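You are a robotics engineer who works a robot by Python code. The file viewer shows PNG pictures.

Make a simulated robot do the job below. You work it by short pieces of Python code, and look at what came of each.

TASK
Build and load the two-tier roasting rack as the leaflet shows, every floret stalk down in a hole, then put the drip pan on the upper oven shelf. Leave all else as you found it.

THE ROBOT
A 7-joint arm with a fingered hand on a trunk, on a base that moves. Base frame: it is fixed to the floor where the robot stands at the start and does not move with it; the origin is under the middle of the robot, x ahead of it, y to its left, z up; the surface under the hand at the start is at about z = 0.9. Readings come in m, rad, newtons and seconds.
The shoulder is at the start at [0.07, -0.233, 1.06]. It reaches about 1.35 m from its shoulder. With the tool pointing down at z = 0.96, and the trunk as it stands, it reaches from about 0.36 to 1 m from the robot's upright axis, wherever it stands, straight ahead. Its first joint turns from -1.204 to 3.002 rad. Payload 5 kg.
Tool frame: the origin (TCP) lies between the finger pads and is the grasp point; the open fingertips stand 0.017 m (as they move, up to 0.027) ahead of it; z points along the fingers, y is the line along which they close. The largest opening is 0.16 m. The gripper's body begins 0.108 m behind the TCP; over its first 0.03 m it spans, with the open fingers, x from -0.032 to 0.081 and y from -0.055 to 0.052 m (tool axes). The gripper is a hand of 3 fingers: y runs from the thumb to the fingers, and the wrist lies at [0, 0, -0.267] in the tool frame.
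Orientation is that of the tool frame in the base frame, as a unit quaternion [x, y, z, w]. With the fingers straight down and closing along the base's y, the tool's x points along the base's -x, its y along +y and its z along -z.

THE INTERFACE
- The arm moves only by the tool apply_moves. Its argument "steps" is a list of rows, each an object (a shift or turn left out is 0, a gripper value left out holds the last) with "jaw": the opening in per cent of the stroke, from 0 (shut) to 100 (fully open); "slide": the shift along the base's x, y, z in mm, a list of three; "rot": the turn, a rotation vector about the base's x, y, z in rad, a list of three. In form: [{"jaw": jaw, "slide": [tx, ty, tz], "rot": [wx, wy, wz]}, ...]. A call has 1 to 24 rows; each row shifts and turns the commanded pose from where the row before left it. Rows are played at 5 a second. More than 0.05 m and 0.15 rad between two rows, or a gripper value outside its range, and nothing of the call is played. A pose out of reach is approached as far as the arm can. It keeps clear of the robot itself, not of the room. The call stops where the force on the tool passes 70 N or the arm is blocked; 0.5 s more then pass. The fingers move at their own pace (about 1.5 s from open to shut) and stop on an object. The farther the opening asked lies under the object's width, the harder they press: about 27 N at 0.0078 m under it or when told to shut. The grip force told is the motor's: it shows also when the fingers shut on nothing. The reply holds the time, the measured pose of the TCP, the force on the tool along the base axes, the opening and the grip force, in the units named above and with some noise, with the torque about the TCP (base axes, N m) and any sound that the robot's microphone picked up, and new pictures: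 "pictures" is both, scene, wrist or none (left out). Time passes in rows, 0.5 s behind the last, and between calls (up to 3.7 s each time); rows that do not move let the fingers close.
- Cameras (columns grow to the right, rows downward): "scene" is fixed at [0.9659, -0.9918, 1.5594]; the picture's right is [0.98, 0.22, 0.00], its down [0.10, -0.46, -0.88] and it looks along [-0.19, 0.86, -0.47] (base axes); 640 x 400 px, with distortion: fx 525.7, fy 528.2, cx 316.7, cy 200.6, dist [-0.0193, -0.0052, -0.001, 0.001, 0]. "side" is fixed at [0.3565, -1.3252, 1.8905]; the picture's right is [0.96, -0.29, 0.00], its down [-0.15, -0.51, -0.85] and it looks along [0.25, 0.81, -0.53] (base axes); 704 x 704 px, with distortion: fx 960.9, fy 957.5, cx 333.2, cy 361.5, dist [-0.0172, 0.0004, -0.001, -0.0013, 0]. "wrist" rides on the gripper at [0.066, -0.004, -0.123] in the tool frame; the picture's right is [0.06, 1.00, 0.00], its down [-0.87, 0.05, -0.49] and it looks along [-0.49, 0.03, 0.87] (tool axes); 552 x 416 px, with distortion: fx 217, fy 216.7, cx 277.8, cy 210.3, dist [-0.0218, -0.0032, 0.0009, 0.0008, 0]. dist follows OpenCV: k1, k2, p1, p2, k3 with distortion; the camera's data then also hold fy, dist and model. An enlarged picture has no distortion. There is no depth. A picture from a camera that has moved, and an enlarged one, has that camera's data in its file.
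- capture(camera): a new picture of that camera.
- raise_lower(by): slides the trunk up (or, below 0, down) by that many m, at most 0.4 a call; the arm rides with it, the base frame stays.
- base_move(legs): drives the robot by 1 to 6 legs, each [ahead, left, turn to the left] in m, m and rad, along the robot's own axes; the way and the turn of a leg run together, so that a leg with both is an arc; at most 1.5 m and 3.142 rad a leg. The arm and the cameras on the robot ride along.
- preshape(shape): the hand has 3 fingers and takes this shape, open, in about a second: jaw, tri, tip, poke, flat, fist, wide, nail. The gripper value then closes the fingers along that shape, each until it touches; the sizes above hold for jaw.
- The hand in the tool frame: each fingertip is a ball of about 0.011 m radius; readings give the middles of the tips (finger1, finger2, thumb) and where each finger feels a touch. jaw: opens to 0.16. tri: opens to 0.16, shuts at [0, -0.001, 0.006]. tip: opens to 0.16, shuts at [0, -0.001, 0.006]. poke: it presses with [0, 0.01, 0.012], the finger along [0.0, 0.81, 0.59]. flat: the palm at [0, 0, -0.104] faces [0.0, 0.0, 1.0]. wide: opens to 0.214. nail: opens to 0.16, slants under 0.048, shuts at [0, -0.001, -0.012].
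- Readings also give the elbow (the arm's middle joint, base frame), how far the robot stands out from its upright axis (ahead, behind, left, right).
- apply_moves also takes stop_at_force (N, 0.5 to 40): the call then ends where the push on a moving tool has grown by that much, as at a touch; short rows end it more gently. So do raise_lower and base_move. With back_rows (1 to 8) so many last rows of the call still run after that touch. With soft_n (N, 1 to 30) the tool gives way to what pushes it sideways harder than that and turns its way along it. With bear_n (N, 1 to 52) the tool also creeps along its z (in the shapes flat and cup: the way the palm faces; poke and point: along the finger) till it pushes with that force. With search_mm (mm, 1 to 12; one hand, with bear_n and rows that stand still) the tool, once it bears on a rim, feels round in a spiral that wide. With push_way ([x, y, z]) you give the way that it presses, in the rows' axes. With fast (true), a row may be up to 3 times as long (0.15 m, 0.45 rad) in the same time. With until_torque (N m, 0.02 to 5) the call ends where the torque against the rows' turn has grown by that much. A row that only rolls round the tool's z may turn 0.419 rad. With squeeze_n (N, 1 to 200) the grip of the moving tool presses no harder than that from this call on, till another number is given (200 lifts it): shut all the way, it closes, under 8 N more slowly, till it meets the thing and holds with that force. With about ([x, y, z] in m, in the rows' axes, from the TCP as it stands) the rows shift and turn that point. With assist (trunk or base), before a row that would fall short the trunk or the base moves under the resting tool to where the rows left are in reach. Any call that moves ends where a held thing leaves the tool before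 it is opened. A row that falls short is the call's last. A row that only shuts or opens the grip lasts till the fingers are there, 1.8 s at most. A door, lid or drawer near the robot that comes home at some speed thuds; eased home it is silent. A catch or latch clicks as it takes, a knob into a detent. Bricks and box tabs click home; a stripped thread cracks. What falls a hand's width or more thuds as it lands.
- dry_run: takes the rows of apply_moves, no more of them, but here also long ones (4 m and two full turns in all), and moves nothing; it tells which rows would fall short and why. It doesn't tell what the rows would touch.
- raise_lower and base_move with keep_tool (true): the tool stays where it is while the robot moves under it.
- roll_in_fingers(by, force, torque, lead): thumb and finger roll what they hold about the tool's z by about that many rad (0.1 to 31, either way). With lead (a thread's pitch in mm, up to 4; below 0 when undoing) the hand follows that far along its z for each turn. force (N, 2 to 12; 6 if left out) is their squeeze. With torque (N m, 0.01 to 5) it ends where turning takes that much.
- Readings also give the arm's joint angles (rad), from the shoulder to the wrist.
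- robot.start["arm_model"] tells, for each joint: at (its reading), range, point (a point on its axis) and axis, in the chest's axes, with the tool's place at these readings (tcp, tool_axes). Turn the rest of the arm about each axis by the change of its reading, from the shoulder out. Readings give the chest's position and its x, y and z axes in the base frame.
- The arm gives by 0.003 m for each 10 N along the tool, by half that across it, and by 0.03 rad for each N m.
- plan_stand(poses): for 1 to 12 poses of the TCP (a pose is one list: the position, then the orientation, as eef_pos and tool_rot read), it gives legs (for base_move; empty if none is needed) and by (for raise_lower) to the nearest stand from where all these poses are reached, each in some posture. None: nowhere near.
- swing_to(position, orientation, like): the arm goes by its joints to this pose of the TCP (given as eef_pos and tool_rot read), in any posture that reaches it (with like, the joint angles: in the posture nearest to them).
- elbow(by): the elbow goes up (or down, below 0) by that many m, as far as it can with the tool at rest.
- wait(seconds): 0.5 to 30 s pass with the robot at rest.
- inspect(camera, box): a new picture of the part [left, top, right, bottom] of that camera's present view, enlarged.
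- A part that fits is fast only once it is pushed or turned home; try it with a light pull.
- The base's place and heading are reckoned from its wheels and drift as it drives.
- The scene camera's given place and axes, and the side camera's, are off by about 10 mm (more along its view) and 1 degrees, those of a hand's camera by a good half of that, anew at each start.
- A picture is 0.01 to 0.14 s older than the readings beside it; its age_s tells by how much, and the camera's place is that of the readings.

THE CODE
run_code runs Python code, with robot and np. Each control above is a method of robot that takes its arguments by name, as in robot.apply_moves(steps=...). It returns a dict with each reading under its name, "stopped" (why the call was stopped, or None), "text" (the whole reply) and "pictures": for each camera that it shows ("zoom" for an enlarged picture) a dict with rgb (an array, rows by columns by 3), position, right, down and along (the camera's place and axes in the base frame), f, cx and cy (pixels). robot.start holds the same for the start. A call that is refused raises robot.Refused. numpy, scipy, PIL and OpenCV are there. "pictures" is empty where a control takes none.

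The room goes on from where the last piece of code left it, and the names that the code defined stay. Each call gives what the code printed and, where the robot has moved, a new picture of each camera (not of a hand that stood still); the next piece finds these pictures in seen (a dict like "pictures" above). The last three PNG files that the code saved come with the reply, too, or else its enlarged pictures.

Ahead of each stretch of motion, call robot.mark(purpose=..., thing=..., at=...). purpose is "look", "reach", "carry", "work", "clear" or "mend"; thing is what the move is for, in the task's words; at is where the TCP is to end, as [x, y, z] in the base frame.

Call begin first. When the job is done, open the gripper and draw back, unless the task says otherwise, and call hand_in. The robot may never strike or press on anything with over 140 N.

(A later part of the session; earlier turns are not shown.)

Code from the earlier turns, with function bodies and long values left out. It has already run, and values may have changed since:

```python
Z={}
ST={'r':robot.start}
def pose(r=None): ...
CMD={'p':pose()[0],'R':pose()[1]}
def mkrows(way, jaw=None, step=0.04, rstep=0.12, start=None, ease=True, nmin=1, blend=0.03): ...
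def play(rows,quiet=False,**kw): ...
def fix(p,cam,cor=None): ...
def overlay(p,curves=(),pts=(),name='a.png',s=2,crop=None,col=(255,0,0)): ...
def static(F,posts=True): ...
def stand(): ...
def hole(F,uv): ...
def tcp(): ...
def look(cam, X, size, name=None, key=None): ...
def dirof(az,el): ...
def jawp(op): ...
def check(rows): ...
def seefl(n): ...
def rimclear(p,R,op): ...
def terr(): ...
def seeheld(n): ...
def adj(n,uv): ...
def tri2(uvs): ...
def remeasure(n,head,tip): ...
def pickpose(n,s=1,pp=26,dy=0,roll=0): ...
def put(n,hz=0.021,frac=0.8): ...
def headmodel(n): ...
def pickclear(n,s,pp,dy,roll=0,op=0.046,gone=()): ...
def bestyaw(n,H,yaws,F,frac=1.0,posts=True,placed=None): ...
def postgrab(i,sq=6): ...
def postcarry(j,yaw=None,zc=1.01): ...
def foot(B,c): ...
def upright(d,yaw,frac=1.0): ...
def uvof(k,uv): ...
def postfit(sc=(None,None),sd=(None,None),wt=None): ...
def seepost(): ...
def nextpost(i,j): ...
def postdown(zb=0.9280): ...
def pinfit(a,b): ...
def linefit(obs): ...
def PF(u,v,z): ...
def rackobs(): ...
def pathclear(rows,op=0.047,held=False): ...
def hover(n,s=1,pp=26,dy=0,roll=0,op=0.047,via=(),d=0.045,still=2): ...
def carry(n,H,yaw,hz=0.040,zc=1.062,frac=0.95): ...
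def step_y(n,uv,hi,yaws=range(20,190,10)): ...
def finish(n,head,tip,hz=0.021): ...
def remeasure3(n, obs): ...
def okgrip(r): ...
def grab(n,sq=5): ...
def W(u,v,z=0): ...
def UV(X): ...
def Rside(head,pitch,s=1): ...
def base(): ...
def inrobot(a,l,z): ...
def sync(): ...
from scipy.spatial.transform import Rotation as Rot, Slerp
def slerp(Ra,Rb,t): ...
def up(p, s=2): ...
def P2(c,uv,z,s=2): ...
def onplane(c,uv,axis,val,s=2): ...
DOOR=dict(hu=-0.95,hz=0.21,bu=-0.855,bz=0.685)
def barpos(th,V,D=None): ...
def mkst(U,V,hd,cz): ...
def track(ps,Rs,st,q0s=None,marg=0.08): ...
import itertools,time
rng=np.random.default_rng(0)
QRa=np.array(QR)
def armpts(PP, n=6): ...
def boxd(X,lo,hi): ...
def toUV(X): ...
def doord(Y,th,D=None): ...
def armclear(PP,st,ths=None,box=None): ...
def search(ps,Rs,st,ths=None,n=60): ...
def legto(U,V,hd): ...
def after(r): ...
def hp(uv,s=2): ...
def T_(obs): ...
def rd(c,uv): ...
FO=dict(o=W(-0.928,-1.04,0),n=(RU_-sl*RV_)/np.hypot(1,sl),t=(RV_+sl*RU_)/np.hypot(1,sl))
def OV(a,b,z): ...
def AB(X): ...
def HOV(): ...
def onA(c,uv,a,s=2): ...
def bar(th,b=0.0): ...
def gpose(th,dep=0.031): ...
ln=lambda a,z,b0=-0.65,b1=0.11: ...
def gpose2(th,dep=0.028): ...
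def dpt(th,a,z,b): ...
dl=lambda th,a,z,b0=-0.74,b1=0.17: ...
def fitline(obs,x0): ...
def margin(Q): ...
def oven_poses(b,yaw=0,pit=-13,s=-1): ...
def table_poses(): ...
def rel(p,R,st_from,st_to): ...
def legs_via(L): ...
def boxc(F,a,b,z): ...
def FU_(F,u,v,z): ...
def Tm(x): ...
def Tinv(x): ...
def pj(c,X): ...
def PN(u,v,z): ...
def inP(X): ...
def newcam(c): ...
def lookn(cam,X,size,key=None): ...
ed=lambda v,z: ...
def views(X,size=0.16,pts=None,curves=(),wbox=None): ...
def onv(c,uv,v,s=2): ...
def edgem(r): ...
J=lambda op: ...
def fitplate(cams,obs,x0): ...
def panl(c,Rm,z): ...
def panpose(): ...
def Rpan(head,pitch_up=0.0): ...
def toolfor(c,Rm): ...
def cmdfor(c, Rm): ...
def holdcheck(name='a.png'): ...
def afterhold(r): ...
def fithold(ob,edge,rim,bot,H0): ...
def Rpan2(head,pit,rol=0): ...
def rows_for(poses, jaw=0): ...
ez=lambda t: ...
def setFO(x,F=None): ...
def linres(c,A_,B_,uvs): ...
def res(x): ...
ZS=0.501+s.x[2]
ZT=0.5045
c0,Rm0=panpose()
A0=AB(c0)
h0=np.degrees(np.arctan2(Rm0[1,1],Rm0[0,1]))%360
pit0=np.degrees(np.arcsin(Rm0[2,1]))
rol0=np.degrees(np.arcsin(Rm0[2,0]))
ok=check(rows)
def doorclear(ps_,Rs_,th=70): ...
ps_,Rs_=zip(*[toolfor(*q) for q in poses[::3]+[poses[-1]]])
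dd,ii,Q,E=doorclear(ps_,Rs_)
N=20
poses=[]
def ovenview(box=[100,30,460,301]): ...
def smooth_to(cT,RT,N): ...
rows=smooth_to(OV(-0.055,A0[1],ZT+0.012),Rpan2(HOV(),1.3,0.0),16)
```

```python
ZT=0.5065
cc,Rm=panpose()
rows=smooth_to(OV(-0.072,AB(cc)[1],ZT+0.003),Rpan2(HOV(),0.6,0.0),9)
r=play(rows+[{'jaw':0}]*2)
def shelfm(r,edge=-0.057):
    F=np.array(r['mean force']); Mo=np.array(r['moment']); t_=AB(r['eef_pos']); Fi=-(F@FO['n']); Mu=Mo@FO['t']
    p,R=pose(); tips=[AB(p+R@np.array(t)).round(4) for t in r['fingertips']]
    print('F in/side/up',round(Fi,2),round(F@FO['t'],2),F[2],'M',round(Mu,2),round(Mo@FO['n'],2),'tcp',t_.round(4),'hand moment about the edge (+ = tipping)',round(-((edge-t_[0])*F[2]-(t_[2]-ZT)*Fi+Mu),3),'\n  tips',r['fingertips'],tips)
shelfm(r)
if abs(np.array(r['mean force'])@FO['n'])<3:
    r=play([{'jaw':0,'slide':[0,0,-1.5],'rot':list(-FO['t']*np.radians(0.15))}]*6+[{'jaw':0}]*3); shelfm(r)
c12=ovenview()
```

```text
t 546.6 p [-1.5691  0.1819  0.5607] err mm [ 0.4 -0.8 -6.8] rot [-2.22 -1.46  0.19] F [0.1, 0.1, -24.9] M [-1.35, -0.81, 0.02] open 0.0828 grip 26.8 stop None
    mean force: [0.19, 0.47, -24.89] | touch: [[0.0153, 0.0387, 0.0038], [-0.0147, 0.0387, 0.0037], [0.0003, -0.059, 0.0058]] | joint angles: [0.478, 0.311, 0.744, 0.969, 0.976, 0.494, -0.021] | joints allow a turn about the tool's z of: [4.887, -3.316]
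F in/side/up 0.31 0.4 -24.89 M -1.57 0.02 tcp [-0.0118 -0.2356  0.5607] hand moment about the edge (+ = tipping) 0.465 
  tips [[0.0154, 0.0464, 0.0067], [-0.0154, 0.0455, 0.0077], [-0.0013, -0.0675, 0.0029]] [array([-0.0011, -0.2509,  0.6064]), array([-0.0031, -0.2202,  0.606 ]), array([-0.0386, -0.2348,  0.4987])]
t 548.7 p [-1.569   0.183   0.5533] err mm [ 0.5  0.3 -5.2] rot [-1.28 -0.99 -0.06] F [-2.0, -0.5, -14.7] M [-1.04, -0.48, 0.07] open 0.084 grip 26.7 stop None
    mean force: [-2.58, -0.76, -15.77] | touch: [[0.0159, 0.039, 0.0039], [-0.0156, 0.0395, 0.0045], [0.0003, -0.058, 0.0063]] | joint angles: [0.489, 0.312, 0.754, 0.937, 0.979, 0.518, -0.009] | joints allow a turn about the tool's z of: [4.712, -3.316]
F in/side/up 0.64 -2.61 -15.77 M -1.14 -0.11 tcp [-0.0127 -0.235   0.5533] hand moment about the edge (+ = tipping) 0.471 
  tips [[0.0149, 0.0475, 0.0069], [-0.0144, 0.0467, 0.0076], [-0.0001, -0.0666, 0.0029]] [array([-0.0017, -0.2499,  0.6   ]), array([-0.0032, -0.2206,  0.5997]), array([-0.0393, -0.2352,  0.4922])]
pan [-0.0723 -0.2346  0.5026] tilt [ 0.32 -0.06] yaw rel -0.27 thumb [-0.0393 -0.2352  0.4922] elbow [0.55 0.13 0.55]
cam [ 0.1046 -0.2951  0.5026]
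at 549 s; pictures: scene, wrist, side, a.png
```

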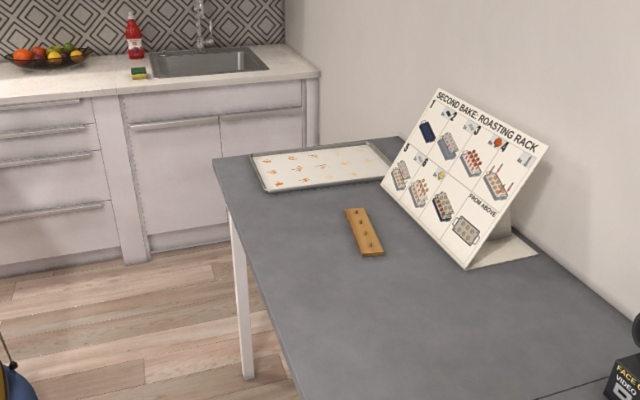

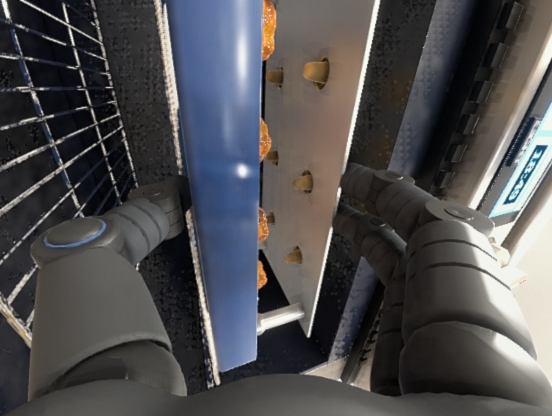

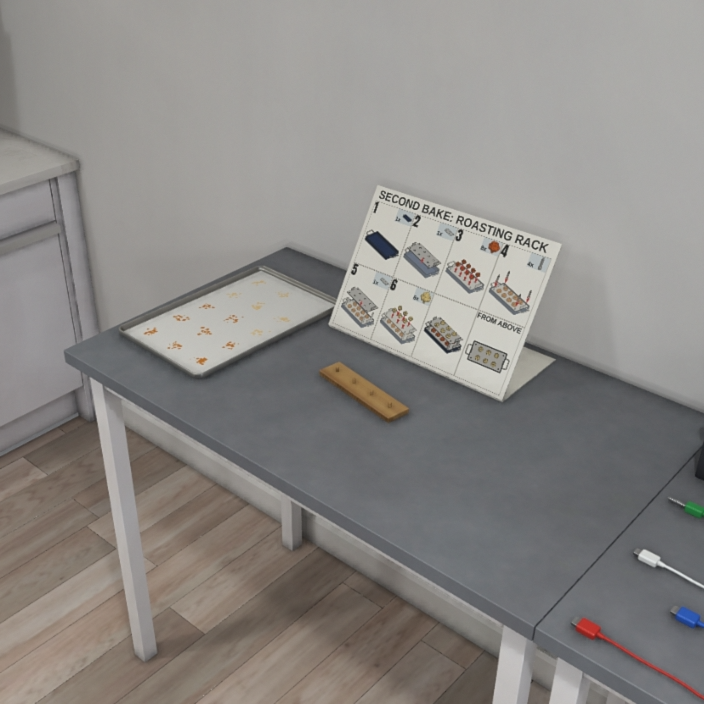

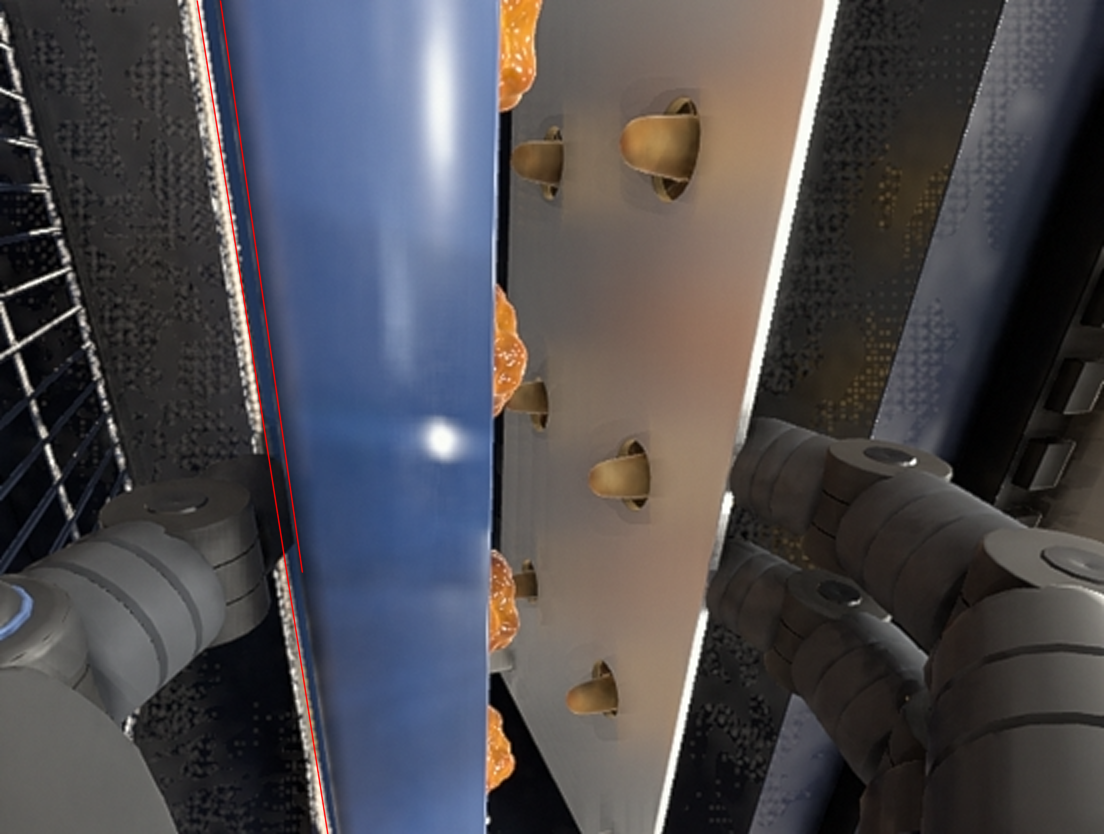

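```python
r=play([{'jaw':0,'slide':[0,0,-1.25],'rot':list(-FO['t']*np.radians(0.36))}]*8+[{'jaw':0}]*3); shelfm(r)
c12=ovenview()
```

```text
t 553.8 p [-1.5696  0.1852  0.5493] err mm [-0.1  2.5  0.8] rot [ 0.05 -0.37 -0.17] F [0.4, 2.4, 2.8] M [-0.16, -0.05, 0.02] open 0.0869 grip 26.9 stop None
    mean force: [-1.6, 2.26, 1.46] | touch: [[0.0154, 0.0441, 0.0044], [-0.0154, 0.0441, 0.004], [0.0, -0.0522, 0.0074]] | joint angles: [0.49, 0.311, 0.759, 0.935, 0.972, 0.497, -0.014] | joints allow a turn about the tool's z of: [4.712, -3.316]
F in/side/up 2.76 -0.24 1.46 M -0.16 -0.04 tcp [-0.0149 -0.2344  0.5493] hand moment about the edge (+ = tipping) 0.343 
  tips [[0.015, 0.0498, 0.0061], [-0.0156, 0.0504, 0.0057], [0.0, -0.061, 0.0036]] [array([-0.0036, -0.2495,  0.5981]), array([-0.0035, -0.2189,  0.5988]), array([-0.0388, -0.2345,  0.4931])]
pan [-0.0732 -0.2337  0.4972] tilt [-1.09  0.07] yaw rel -0.38 thumb [-0.0388 -0.2345  0.4931] elbow [0.55 0.13 0.55]
cam [ 0.1059 -0.2949  0.5019]
at 555 s; pictures: scene, wrist, side, a.png
```

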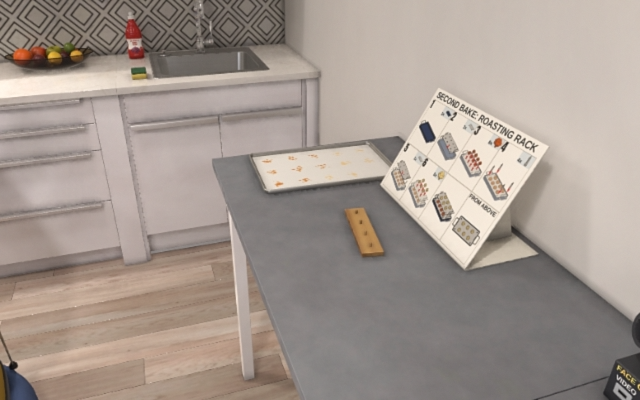

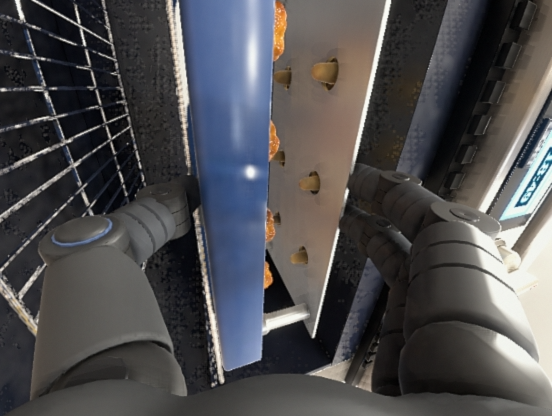

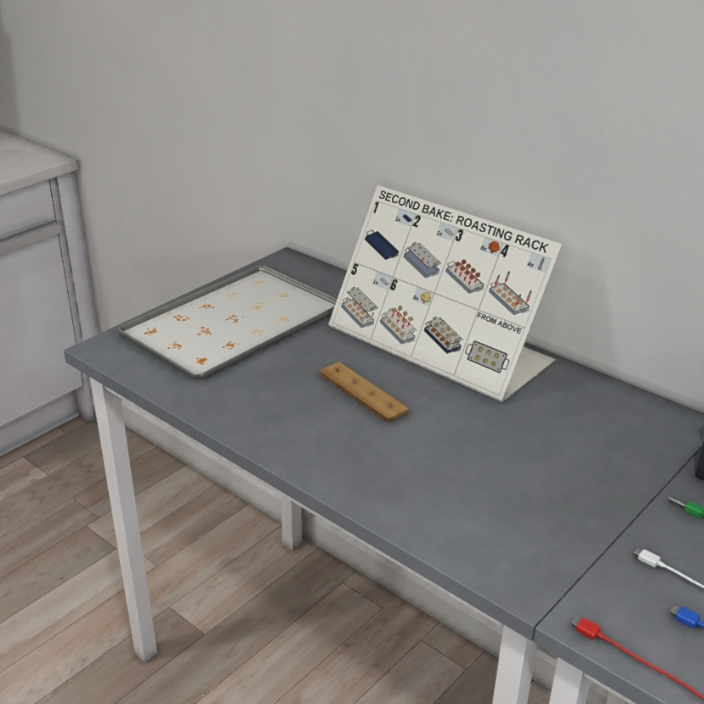

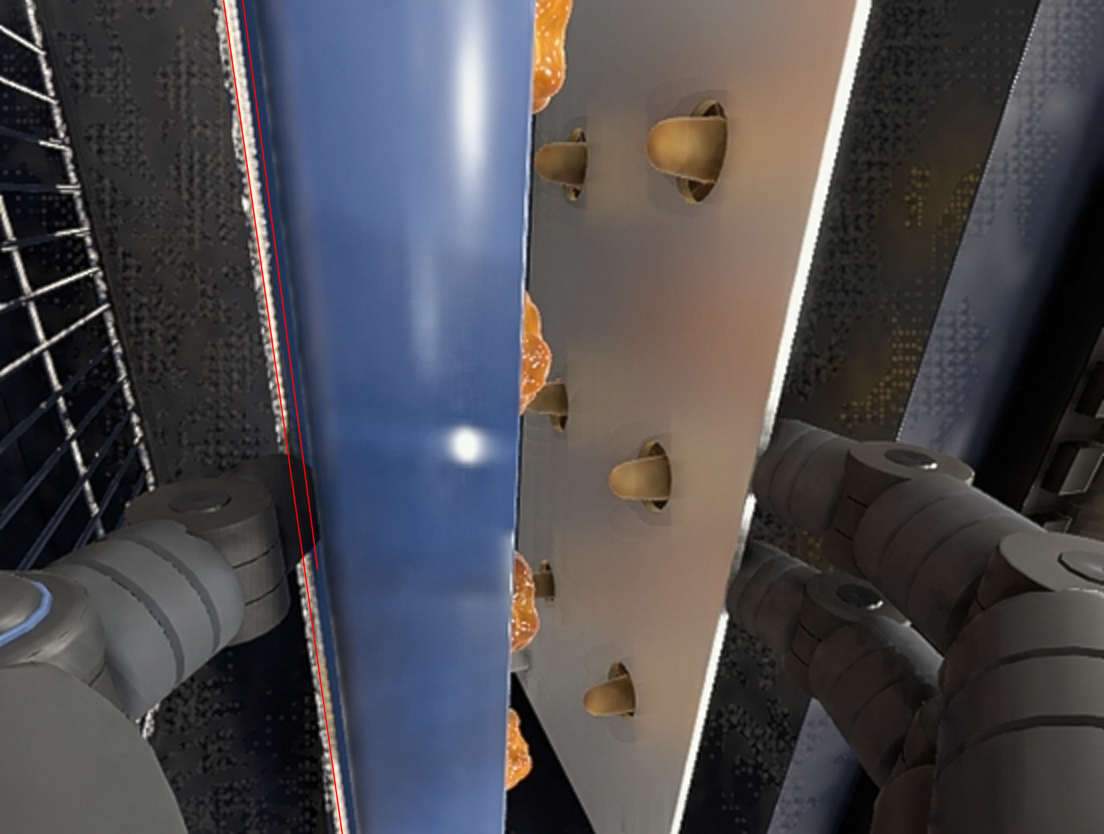

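```python
robot.mark(purpose='clear',thing='drip pan',at=list(map(float,OV(0.07,-0.234,0.549))))
nn=FO['n']
r=play([{'jaw':J(0.092),'slide':list(0.7*nn)},{'jaw':J(0.100),'slide':list(0.7*nn)},{'jaw':J(0.110),'slide':list(0.7*nn)},{'jaw':J(0.110)},{'jaw':J(0.110)}]); print(r['fingertips'],r.get('touch'))
CMD['p'],CMD['R']=pose(r)
c13=ovenview()
def Rflat(phi,yaw=0):
    f=Rot.from_euler('z',yaw,degrees=True).apply(-FO['n']); u=np.array([0,0,1.]); t=np.radians(phi)
    z=f*np.cos(t)-u*np.sin(t); x=u*np.cos(t)+f*np.sin(t); return np.c_[x,np.cross(z,x),z]
Rq=Rflat(15); p0,R0_=CMD['p'].copy(),CMD['R'].copy()
way=[(p0+0.06*nn,R0_),(OV(0.095,-0.234,0.545),slerp(R0_,Rq,0.35)),(OV(0.08,-0.234,ZT+0.032),slerp(R0_,Rq,0.85)),(OV(0.045,-0.234,ZT+0.029),Rq)]
rowsP=mkrows(way,jaw=J(0.11),step=0.016,rstep=0.12)
pos=p0.copy(); k0=None
for i,row in enumerate(rowsP):
    pos=pos+np.array(row.get('slide',[0,0,0]))/1000
    if k0 is None and AB(pos)[0]>0.07: k0=i
    if k0 is not None: row['jaw']=J(max(0.05,0.11-0.012*(i-k0+1)))
    print(i,AB(pos).round(3),round(row['jaw'],1),round(float(np.degrees(np.linalg.norm(row['rot'])))))
print(check(rowsP))
ps_=[w[0] for w in way]+[OV(-0.115,-0.234,ZT+0.029)]; Rs_=[w[1] for w in way]+[Rq]; print(doorclear(ps_,Rs_))
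```

```text
t 557.3 p [-1.5678  0.1828  0.5465] err mm [ 0.6  1.9 -2. ] rot [ 0.27 -0.21 -0.22] F [-0.9, 0.2, 0.0] M [0.01, 0.0, 0.0] open 0.1092 grip 0.1 stop None
    mean force: [0.07, 0.06, 0.0] | joint angles: [0.489, 0.309, 0.759, 0.935, 0.976, 0.503, -0.012] | joints allow a turn about the tool's z of: [4.712, -3.316]
[[0.0148, 0.0643, 0.0059], [-0.0154, 0.0649, 0.0068], [-0.0005, -0.0666, 0.0049]] None
pan [-0.0705 -0.2334  0.4947] tilt [-0.82  0.04] yaw rel -0.43 thumb [-0.0392 -0.2337  0.4856] elbow [0.55 0.13 0.55]
cam [ 0.1069 -0.2938  0.4984]
0 [-0.004 -0.234  0.546] 68.8 0
1 [ 0.012 -0.234  0.546] 68.8 0
2 [ 0.028 -0.234  0.546] 68.8 0
3 [ 0.043 -0.234  0.546] 68.8 0
4 [ 0.055 -0.234  0.546] 68.8 5
5 [ 0.064 -0.234  0.546] 68.8 7
6 [ 0.074 -0.234  0.546] 61.3 7
7 [ 0.083 -0.234  0.545] 53.8 7
8 [ 0.093 -0.234  0.545] 46.2 7
9 [ 0.093 -0.234  0.544] 38.8 7
10 [ 0.091 -0.234  0.543] 31.2 7
11 [ 0.089 -0.234  0.542] 31.2 7
12 [ 0.087 -0.234  0.542] 31.2 7
13 [ 0.085 -0.234  0.541] 31.2 7
14 [ 0.083 -0.234  0.54 ] 31.2 7
15 [ 0.081 -0.234  0.539] 31.2 7
16 [ 0.069 -0.234  0.538] 31.2 7
17 [ 0.053 -0.234  0.536] 31.2 6
18 [ 0.045 -0.234  0.536] 31.2 3
True
(array([0.0393, 0.088 , 0.1691, 0.1812, 0.1922]), array([21, 23, 21, 20, 16]), array([[ 0.4767,  0.2307,  0.7259,  1.0013,  1.0192,  0.5129, -0.0378],
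       [ 0.6057,  0.0937,  0.883 ,  1.124 ,  0.9977,  0.4816,  0.3169],
       [ 0.7372,  0.0078,  1.0988,  1.3231,  0.8233,  0.2145,  0.7998],
       [ 0.7683,  0.032 ,  1.1734,  1.3529,  0.7368,  0.0918,  0.9562],
       [ 0.7955,  0.2985,  1.233 ,  1.0639,  0.6572,  0.0873,  1.0091]]), np.float64(8.071438128976388e-16))
at 557 s; pictures: scene, wrist, side, a.png
```

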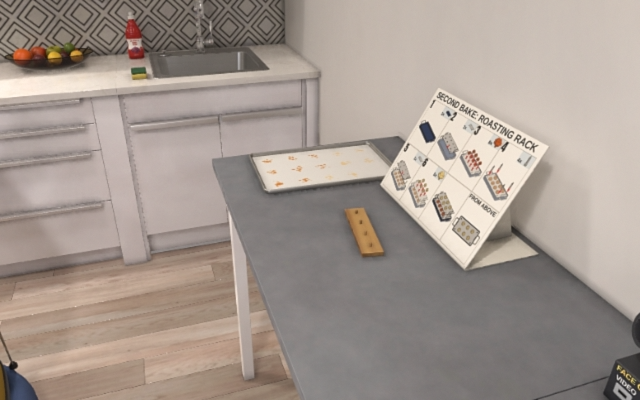

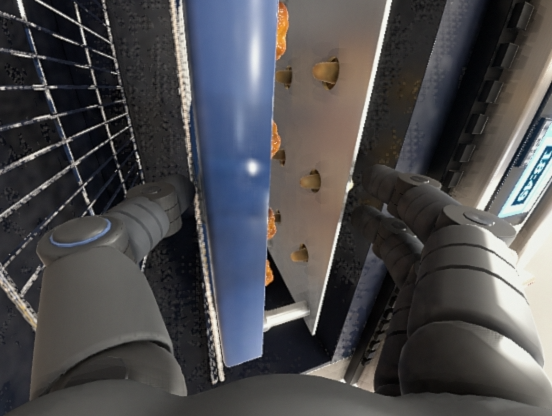

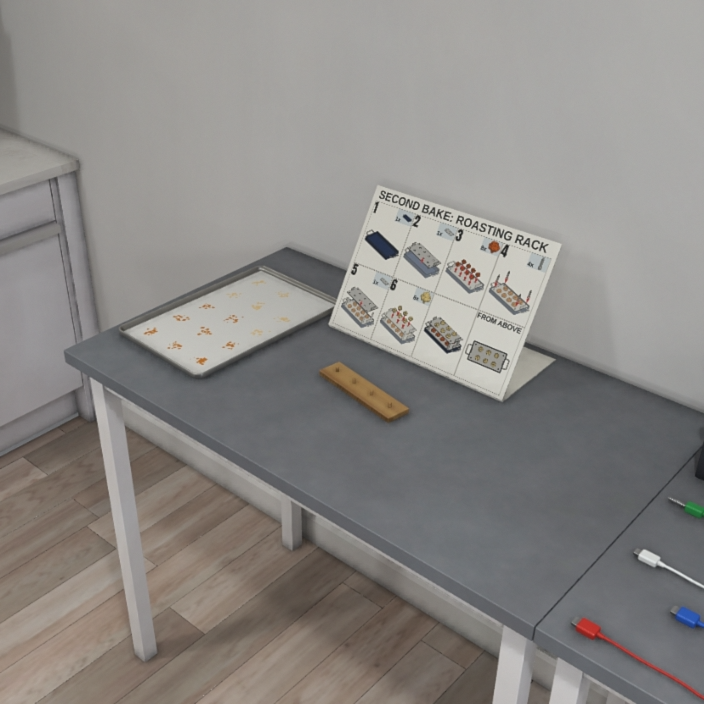

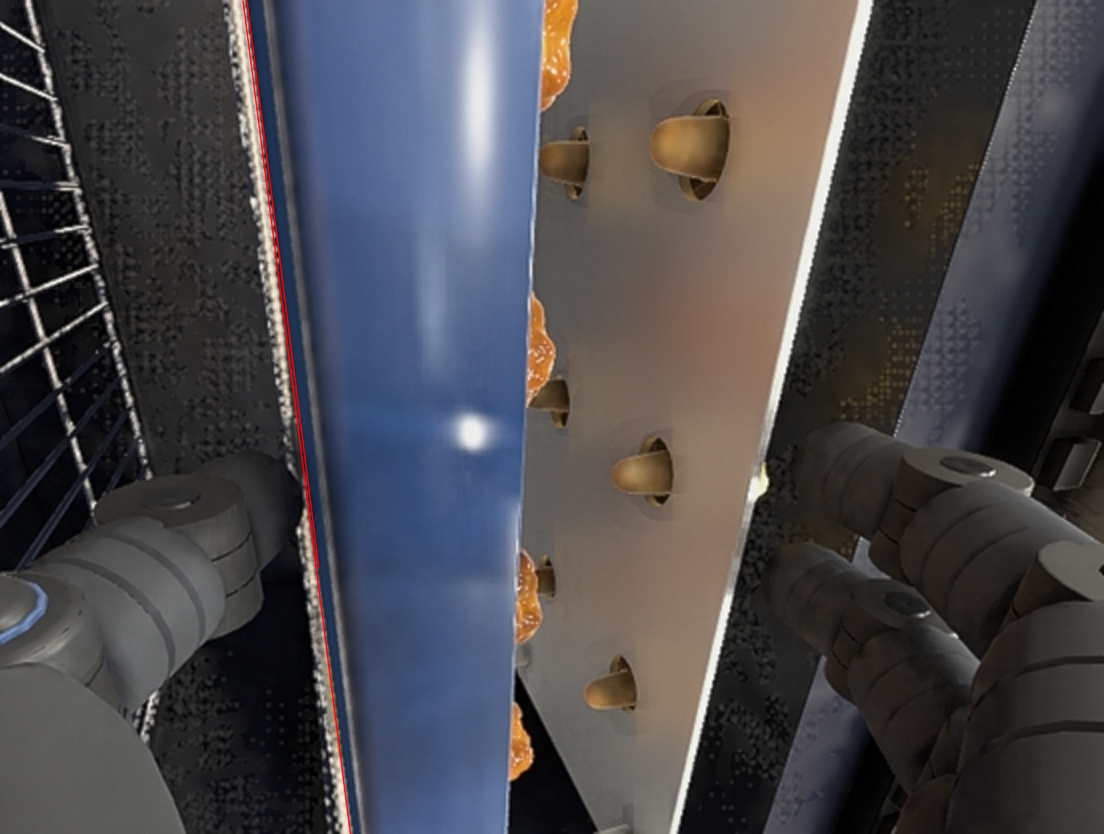

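```python
r=play(rowsP[:9]+[]) if False else None
robot.mark(purpose='reach',thing='drip pan: its near wall',at=list(map(float,OV(0.025,-0.234,ZT+0.029))))
r=play(rowsP+[{'jaw':J(0.05)}]); print(r['fingertips'])
def ovenview2(pa=None,box=[96,20,456,291]):
    p,R=pose(); tips=[p+R@np.array(t) for t in ST['r']['fingertips']]; print('tips',[AB(t).round(4) for t in tips])
    cw=fix(robot.inspect(camera='wrist',box=box)['pictures']['zoom'],'wrist')
    cur=[]
    if pa is not None: cur=[ln(pa,ZT+0.0345,-0.39,-0.078),ln(pa,ZT,-0.39,-0.078),ln(pa-0.004,ZT+0.09,-0.384,-0.084)]
    overlay(cw,curves=cur,pts=tips,name='a.png',s=2); print('cam',AB(cw['position']).round(4)); return cw
c14=ovenview2(0.008)
```

```text
t 561.6 p [-1.5388  0.1321  0.5369] err mm [ 0.3 -1.6  1.4] rot [-0.12  0.05 -0.36] F [-0.8, 0.4, 1.0] M [0.01, 0.01, -0.02] open 0.0492 grip 0.0 stop None
    joint angles: [0.761, 0.033, 1.155, 1.382, 0.759, 0.068, 0.958] | joints allow a turn about the tool's z of: [3.142, -4.363]
[[0.0144, 0.0361, 0.0071], [-0.0155, 0.035, 0.0066], [0.0003, -0.0371, 0.0049]]
tips [array([ 0.0361, -0.1984,  0.5489]), array([ 0.0444, -0.1996,  0.5202]), array([ 0.0415, -0.2717,  0.536 ])]
cam [ 0.1522 -0.2396  0.6316]
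at 562 s; pictures: scene, wrist, side, a.png
```

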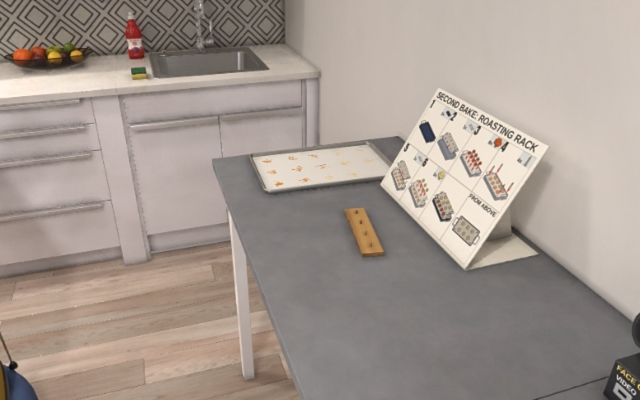

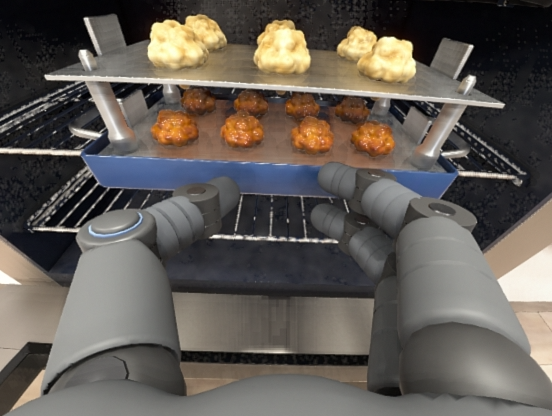

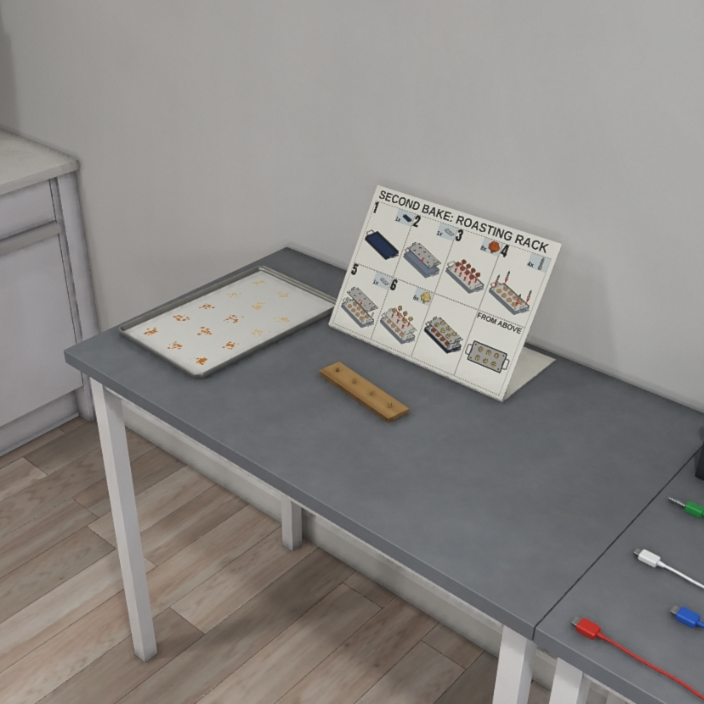

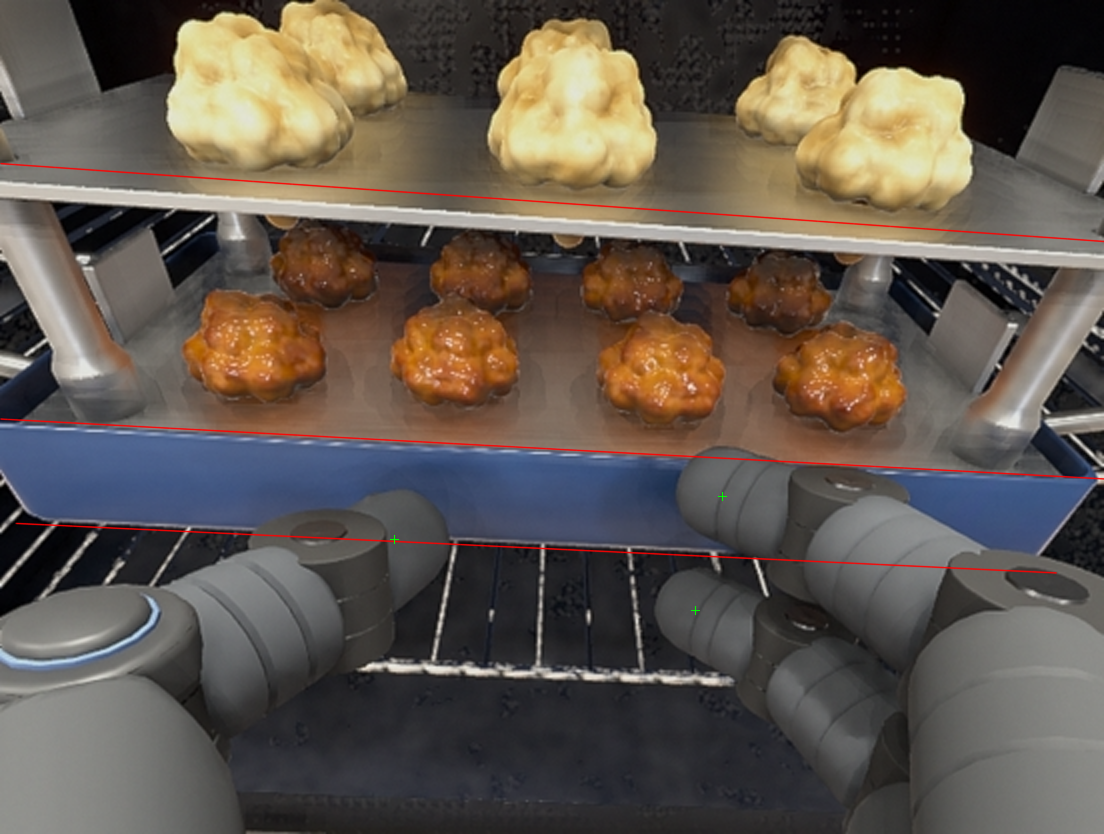

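```python
Rq2=Rflat(15,1.5)
Rq2=Rq2@Rot.from_euler('z',-7,degrees=True).as_matrix()
if (Rq2@np.array([0,-0.037,0]))[2]>0: Rq2=Rflat(15,1.5)@Rot.from_euler('z',7,degrees=True).as_matrix()
zq=ZT+0.029
pE=OV(-0.105,-0.234,zq)
print([AB(OV(0.03,-0.234,zq)+Rq2@np.array(t)).round(4) for t in ST['r']['fingertips']])
robot.mark(purpose='work',thing='drip pan: push it onto the upper shelf',at=list(map(float,pE)))
rows=mkrows([(OV(0.03,-0.234,zq),Rq2),(OV(-0.035,-0.234,zq),Rq2)],jaw=J(0.05),step=0.007,rstep=0.06); assert check(rows)
r=play(rows,stop_at_force=25); print(r['fingertips'],np.array(r['wrist_force'])@nn)
if r['stopped'] is None:
    rows=mkrows([(pE,Rq2)],jaw=J(0.05),step=0.008); assert check(rows)
    r=play(rows,stop_at_force=15); print(r['fingertips'],np.array(r['wrist_force'])@nn)
c15=ovenview2(AB(r['eef_pos'])[0]-0.015)
```

```text
[array([ 0.0174, -0.2002,  0.5517]), array([ 0.0255, -0.1975,  0.5231]), array([ 0.0273, -0.2709,  0.5302])]
t 565.4 p [-1.5779  0.2002  0.5365] err mm [ 1.5 -2.6  1. ] rot [ 0.14 -0.11 -0.16] F [2.8, -6.0, -0.1] M [-0.03, -0.04, 0.08] open 0.0503 grip 0.0 stop None
    touch: [-, [-0.0089, 0.0344, 0.0192], [0.0073, -0.0408, 0.0178]] | joint angles: [0.74, 0.157, 1.157, 1.281, 0.719, 0.012, 0.873] | joints allow a turn about the tool's z of: [3.316, -6.283]
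[[0.0144, 0.0361, 0.0071], [-0.0155, 0.035, 0.0066], [0.0003, -0.0371, 0.0049]] 6.593330882713786
t 568.6 p [-1.6131  0.2598  0.5368] err mm [ 1.6 -3.4  1.3] rot [ 0.14 -0.11 -0.16] F [4.0, -7.0, -0.5] M [0.0, -0.03, -0.05] open 0.0503 grip 0.1 stop None
    touch: [-, [-0.0084, 0.0346, 0.0194], [0.007, -0.0422, 0.0183]] | joint angles: [0.75, 0.276, 1.175, 1.141, 0.689, 0.014, 0.909] | joints allow a turn about the tool's z of: [3.316, -6.283]
[[0.0144, 0.0361, 0.0071], [-0.0155, 0.035, 0.0066], [0.0003, -0.0371, 0.0049]] 8.061914487444486
tips [array([-0.1137, -0.2006,  0.5531]), array([-0.1056, -0.1978,  0.5245]), array([-0.104 , -0.2713,  0.5313])]
cam [ 0.0059 -0.2449  0.6298]
at 569 s; pictures: scene, wrist, side, a.png
```

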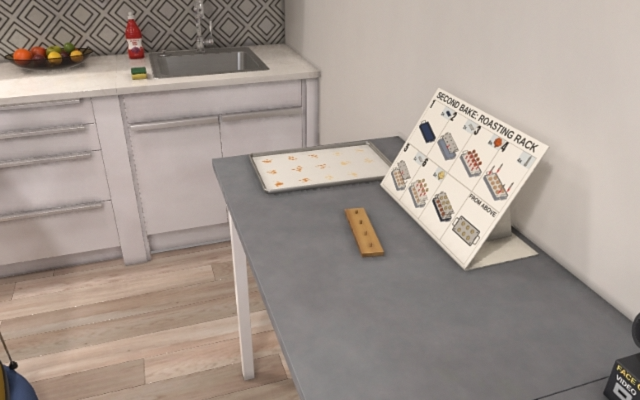

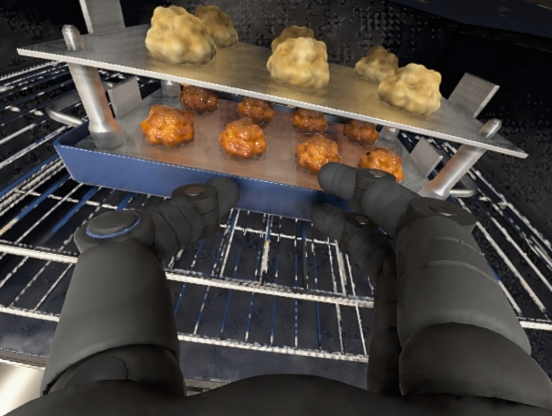

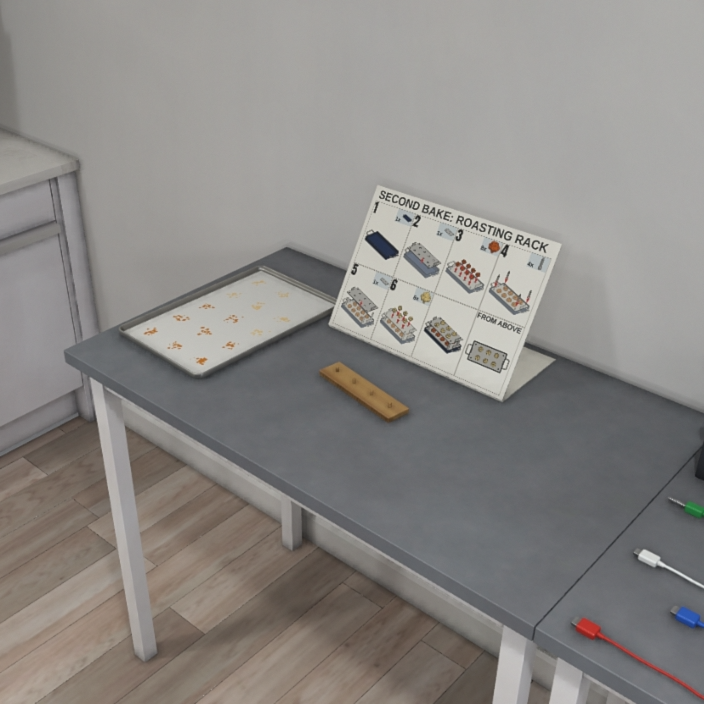

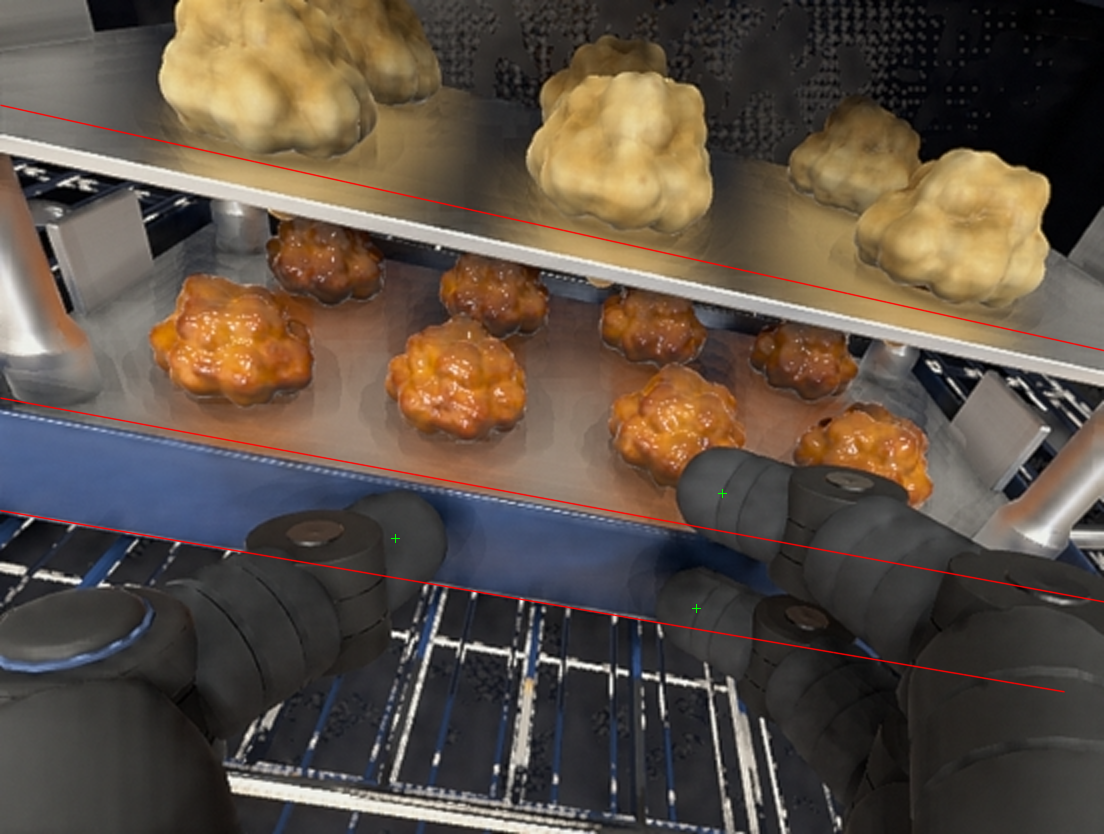

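```python
x,y,t_=ST['r']['robot x, y, heading']; print('base in oven frame',AB(np.array([x,y,0])).round(3),'heading rel',np.degrees(t_)%360-HOV())
def stO(a,b,hrel,cz): X=OV(a,b,0); return (X[0],X[1],HOV()+hrel,cz-1.0588)
def toUVo(X): return np.stack([(X-FO['o'])@FO['n']-0.928,(X-FO['o'])@FO['t']-1.04,X[...,2]],-1)
toUV=toUVo; DOOR.update(hu=-0.953,hz=0.2)
ths=np.linspace(69,0,8); qn=np.array(ST['r']['joint angles'])
t0=time.time(); a0,b0=AB(np.array([x,y,0]))[:2]; h0=np.degrees(t_)%360-HOV()
for (a,b,hr),cz,s_,(y0,y1),bg in itertools.product([(a0,b0,h0),(a0+0.1,b0+0.2,h0-10),(a0+0.25,b0+0.22,h0-25)],[0.75,1.0],[-1,1],[(35,25),(50,35)],[0.0,-0.15]):
    Rs_=[Rside(HOV()+y1+(y0-y1)*t/69,20-12*t/69,s_) for t in ths]; ps_=[bar(t,bg)+0.03*R_[:,2] for t,R_ in zip(ths,Rs_)]
    ps_=[ps_[0]-0.13*Rs_[0][:,2]]+ps_; Rs_=[Rs_[0]]+Rs_
    st=stO(a,b,hr,cz); q0=rng.uniform(QRa[:,0],QRa[:,1],(24,7)); q0[0]=qn; q0[1]=[0,0.4,0.3,1.7,0.3,0,0.3]
    Q,E,PP=track(ps_,Rs_,st,q0); d,ds=armclear(PP,st,[69]+list(ths))
    ok=(E.max(0)<0.002)&(d.min(0)>0.015)&(ds.min(0)>0)&(np.abs(np.diff(Q,axis=0)).max((0,2))<0.8)
    if ok.any():
        m=np.where(ok,margin(Q),-1); i=np.argmax(m); print(round(a,2),round(b,2),round(hr),cz,s_,y0,bg,'n',ok.sum(),ok[:2],round(m[i],2),Q[0,i].round(2),Q[-1,i].round(2),round(d[:,i].min(),3),round(ds[:,i].min(),3))
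print(time.time()-t0)
```

```text
base in oven frame [0.897 0.56  0.   ] heading rel 102.50301013846618
0.9 0.56 103 0.75 -1 50 -0.15 n 1 [False False] 0.08 [-0.31  0.35 -0.28  2.24  1.39 -0.43 -0.21] [ 0.52  0.5   0.69  1.96  1.27 -1.23 -1.13] 0.043 0.016
0.9 0.56 103 1.0 -1 35 -0.15 n 1 [False False] 0.13 [-0.17  0.06 -0.17  1.57  1.33 -0.13  0.17] [-0.05  0.55  0.49  1.82  0.99 -1.03 -0.09] 0.07 0.002
0.9 0.56 103 1.0 -1 50 0.0 n 2 [False False] 0.29 [-0.58  0.17 -0.22  1.84  1.17 -0.03  0.32] [-0.76  0.64  0.77  2.1   0.32 -1.06  0.85] 0.043 0.002
0.9 0.56 103 1.0 -1 50 -0.15 n 5 [False False] 0.27 [-0.33  0.26 -0.28  1.7   1.2  -0.19  0.3 ] [-0.3   0.66  0.58  1.88  0.48 -1.07  0.48] 0.043 0.041
0.9 0.56 103 1.0 1 50 -0.15 n 6 [False False] 0.08 [-0.27  0.41 -0.49  1.67  1.39 -0.32 -2.78] [-0.43  0.79  0.53  1.88  0.44 -1.11 -2.42] 0.04 0.059
1.0 0.76 93 0.75 -1 35 -0.15 n 3 [False False] 0.14 [ 1.05  0.9  -1.59  1.73 -0.5  -1.87  2.51] [ 1.24  1.22 -1.    1.28 -0.73 -1.2   2.  ] 0.019 0.2
1.0 0.76 93 0.75 -1 50 0.0 n 3 [False False] 0.38 [-0.18  0.38 -0.2   2.09  1.09 -0.54 -0.06] [ 0.48  0.63  0.47  1.7   0.51 -1.24 -0.14] 0.043 0.049
1.0 0.76 93 0.75 -1 50 -0.15 n 7 [False False] 0.31 [ 0.14  0.51 -0.43  1.8   1.16 -0.67  0.08] [ 0.68  0.72  0.15  1.37  0.43 -1.13  0.15] 0.043 0.108
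1.0 0.76 93 0.75 1 35 -0.15 n 5 [False False] 0.08 [ 0.87  0.86 -1.28  1.69 -0.91 -1.92 -0.4 ] [ 1.54  1.22 -1.41  1.26 -0.86 -1.11 -0.9 ] 0.016 0.192
1.0 0.76 93 0.75 1 50 0.0 n 2 [False False] 0.08 [ 1.21  1.1  -1.98  2.11 -0.81 -1.93 -0.15] [ 2.52  1.57 -2.43  1.68 -0.8  -1.   -0.95] 0.042 0.213
1.0 0.76 93 0.75 1 50 -0.15 n 1 [False False] 0.08 [ 1.56  0.89 -2.41  1.87 -0.19 -1.67 -0.55] [ 1.86  1.29 -1.89  1.34 -0.71 -0.89 -0.93] 0.025 0.207
1.0 0.76 93 1.0 -1 35 0.0 n 5 [False False] 0.12 [ 0.94  0.75 -2.04  1.55 -0.2  -1.89  2.74] [ 1.15  1.43 -1.52  1.55 -0.49 -1.16  2.36] 0.062 0.182
1.0 0.76 93 1.0 -1 35 -0.15 n 4 [False  True] 0.32 [ 0.24  0.11 -0.25  1.1   1.15 -0.2   0.3 ] [ 0.57  0.56  0.15  1.14  0.71 -0.79  0.11] 0.07 0.043
1.0 0.76 93 1.0 -1 50 0.0 n 4 [False False] 0.59 [-0.21  0.18 -0.1   1.6   0.83 -0.13  0.26] [ 0.15  0.59  0.44  1.59  0.33 -0.92  0.3 ] 0.043 0.03
1.0 0.76 93 1.0 -1 50 -0.15 n 9 [False  True] 0.59 [ 0.06  0.19 -0.15  1.33  0.82 -0.15  0.28] [ 0.48  0.58  0.25  1.24  0.43 -0.79  0.22] 0.043 0.044
1.0 0.76 93 1.0 1 35 0.0 n 8 [False False] 0.12 [ 1.    0.73 -2.17  1.56  0.06 -1.88 -0.57] [ 0.88  1.43 -1.22  1.55 -0.44 -1.18 -0.87] 0.051 0.183
1.0 0.76 93 1.0 1 35 -0.15 n 6 [False False] 0.33 [ 0.98  0.63 -1.96  1.25 -0.23 -1.68 -0.49] [ 1.34  1.16 -1.67  1.17 -0.51 -1.04 -0.8 ] 0.07 0.169
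1.0 0.76 93 1.0 1 50 0.0 n 10 [False False] 0.29 [-0.11  0.48 -0.53  1.55  1.18 -0.36 -2.67] [ 0.    0.85  0.25  1.59  0.24 -0.99 -2.37] 0.043 0.089
1.0 0.76 93 1.0 1 50 -0.15 n 14 [False False] 0.37 [ 0.14  0.41 -0.55  1.29  1.06 -0.39 -2.61] [ 0.42  0.77 -0.    1.25  0.33 -0.89 -2.52] 0.043 0.089
1.15 0.78 78 0.75 -1 35 0.0 n 4 [False False] 0.18 [ 1.34  0.85 -2.03  1.82 -0.48 -1.74  2.66] [ 1.84  1.05 -1.94  1.16 -0.69 -0.81  2.28] 0.07 0.201
1.15 0.78 78 0.75 -1 35 -0.15 n 7 [False  True] 0.47 [ 1.27  0.65 -2.08  1.43  0.9  -1.53  1.39] [ 1.32  0.71 -0.86  0.69 -0.08 -0.92  1.13] 0.05 0.178
1.15 0.78 78 0.75 -1 50 0.0 n 7 [False False] 0.4 [ 0.24  0.81 -0.79  1.86  1.06 -0.77  0.45] [ 0.82  0.84 -0.15  1.25 -0.18 -1.    0.82] 0.043 0.16
1.15 0.78 78 0.75 -1 50 -0.15 n 6 [False  True] 0.73 [ 0.29  0.35 -0.32  1.58  0.68 -0.55  0.2 ] [ 1.13  0.52 -0.08  0.76  0.23 -0.78  0.21] 0.043 0.091
1.15 0.78 78 0.75 1 35 0.0 n 4 [False False] 0.26 [ 1.28  0.86 -1.92  1.8  -0.67 -1.75 -0.37] [ 1.97  1.01 -2.18  1.16 -0.7  -0.73 -0.72] 0.07 0.199
1.15 0.78 78 0.75 1 35 -0.15 n 8 [False False] 0.45 [ 1.34  0.68 -2.07  1.5   0.26 -1.55 -1.17] [ 1.47  0.75 -1.25  0.65 -0.36 -0.85 -1.55] 0.05 0.187
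1.15 0.78 78 0.75 1 50 0.0 n 8 [False  True] 0.34 [ 0.32  0.86 -0.92  1.85  1.12 -0.81 -2.65] [ 0.84  0.9  -0.23  1.25 -0.25 -0.99 -2.19] 0.043 0.169
1.15 0.78 78 0.75 1 50 -0.15 n 5 [False  True] 0.5 [ 0.56  0.71 -0.99  1.56  0.92 -0.83 -2.5 ] [ 1.18  0.7  -0.5   0.78 -0.05 -0.82 -2.35] 0.043 0.159
1.15 0.78 78 1.0 -1 35 0.0 n 5 [False False] 0.45 [ 0.16  0.22 -0.41  1.25  1.02 -0.25  0.36] [ 0.66  0.56 -0.02  1.05  0.43 -0.75  0.34] 0.07 0.055
1.15 0.78 78 1.0 -1 35 -0.15 n 4 [False False] 0.11 [ 0.92  0.43 -1.96  0.89  0.67 -1.28  1.73] [ 1.18  0.58 -1.01  0.36  0.07 -0.65  1.3 ] 0.07 0.103
1.15 0.78 78 1.0 -1 50 0.0 n 8 [False  True] 0.65 [ 0.07  0.44 -0.5   1.38  0.81 -0.26  0.54] [ 0.59  0.71 -0.1   1.12  0.11 -0.73  0.66] 0.043 0.091
1.15 0.78 78 1.0 -1 50 -0.15 n 11 [ True  True] 0.46 [0.27 0.06 0.02 1.09 0.43 0.02 0.14] [ 1.02  0.42  0.14  0.5   0.28 -0.38  0.09] 0.043 0.039
1.15 0.78 78 1.0 1 35 0.0 n 8 [False False] 0.31 [ 0.23  0.35 -0.68  1.21  1.16 -0.43 -2.64] [ 0.66  0.67 -0.2   1.06  0.36 -0.82 -2.56] 0.07 0.082
1.15 0.78 78 1.0 1 35 -0.15 n 2 [False False] 0.18 [ 1.1   0.4  -2.19  0.97 -0.15 -1.37 -0.53] [ 1.37  0.51 -1.98  0.21 -0.38 -0.43 -0.83] 0.07 0.117
1.15 0.78 78 1.0 1 50 0.0 n 11 [False  True] 0.49 [ 0.12  0.52 -0.65  1.36  0.9  -0.33 -2.51] [ 0.6   0.78 -0.22  1.12  0.08 -0.74 -2.34] 0.043 0.106
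1.15 0.78 78 1.0 1 50 -0.15 n 13 [ True  True] 0.4 [ 0.89  0.56 -1.96  1.01  0.87 -0.99 -1.59] [ 1.24  0.71 -1.38  0.52 -0.12 -0.52 -1.48] 0.043 0.13
12.73921275138855
at 569 s; pictures: none, as the robot has not moved
```

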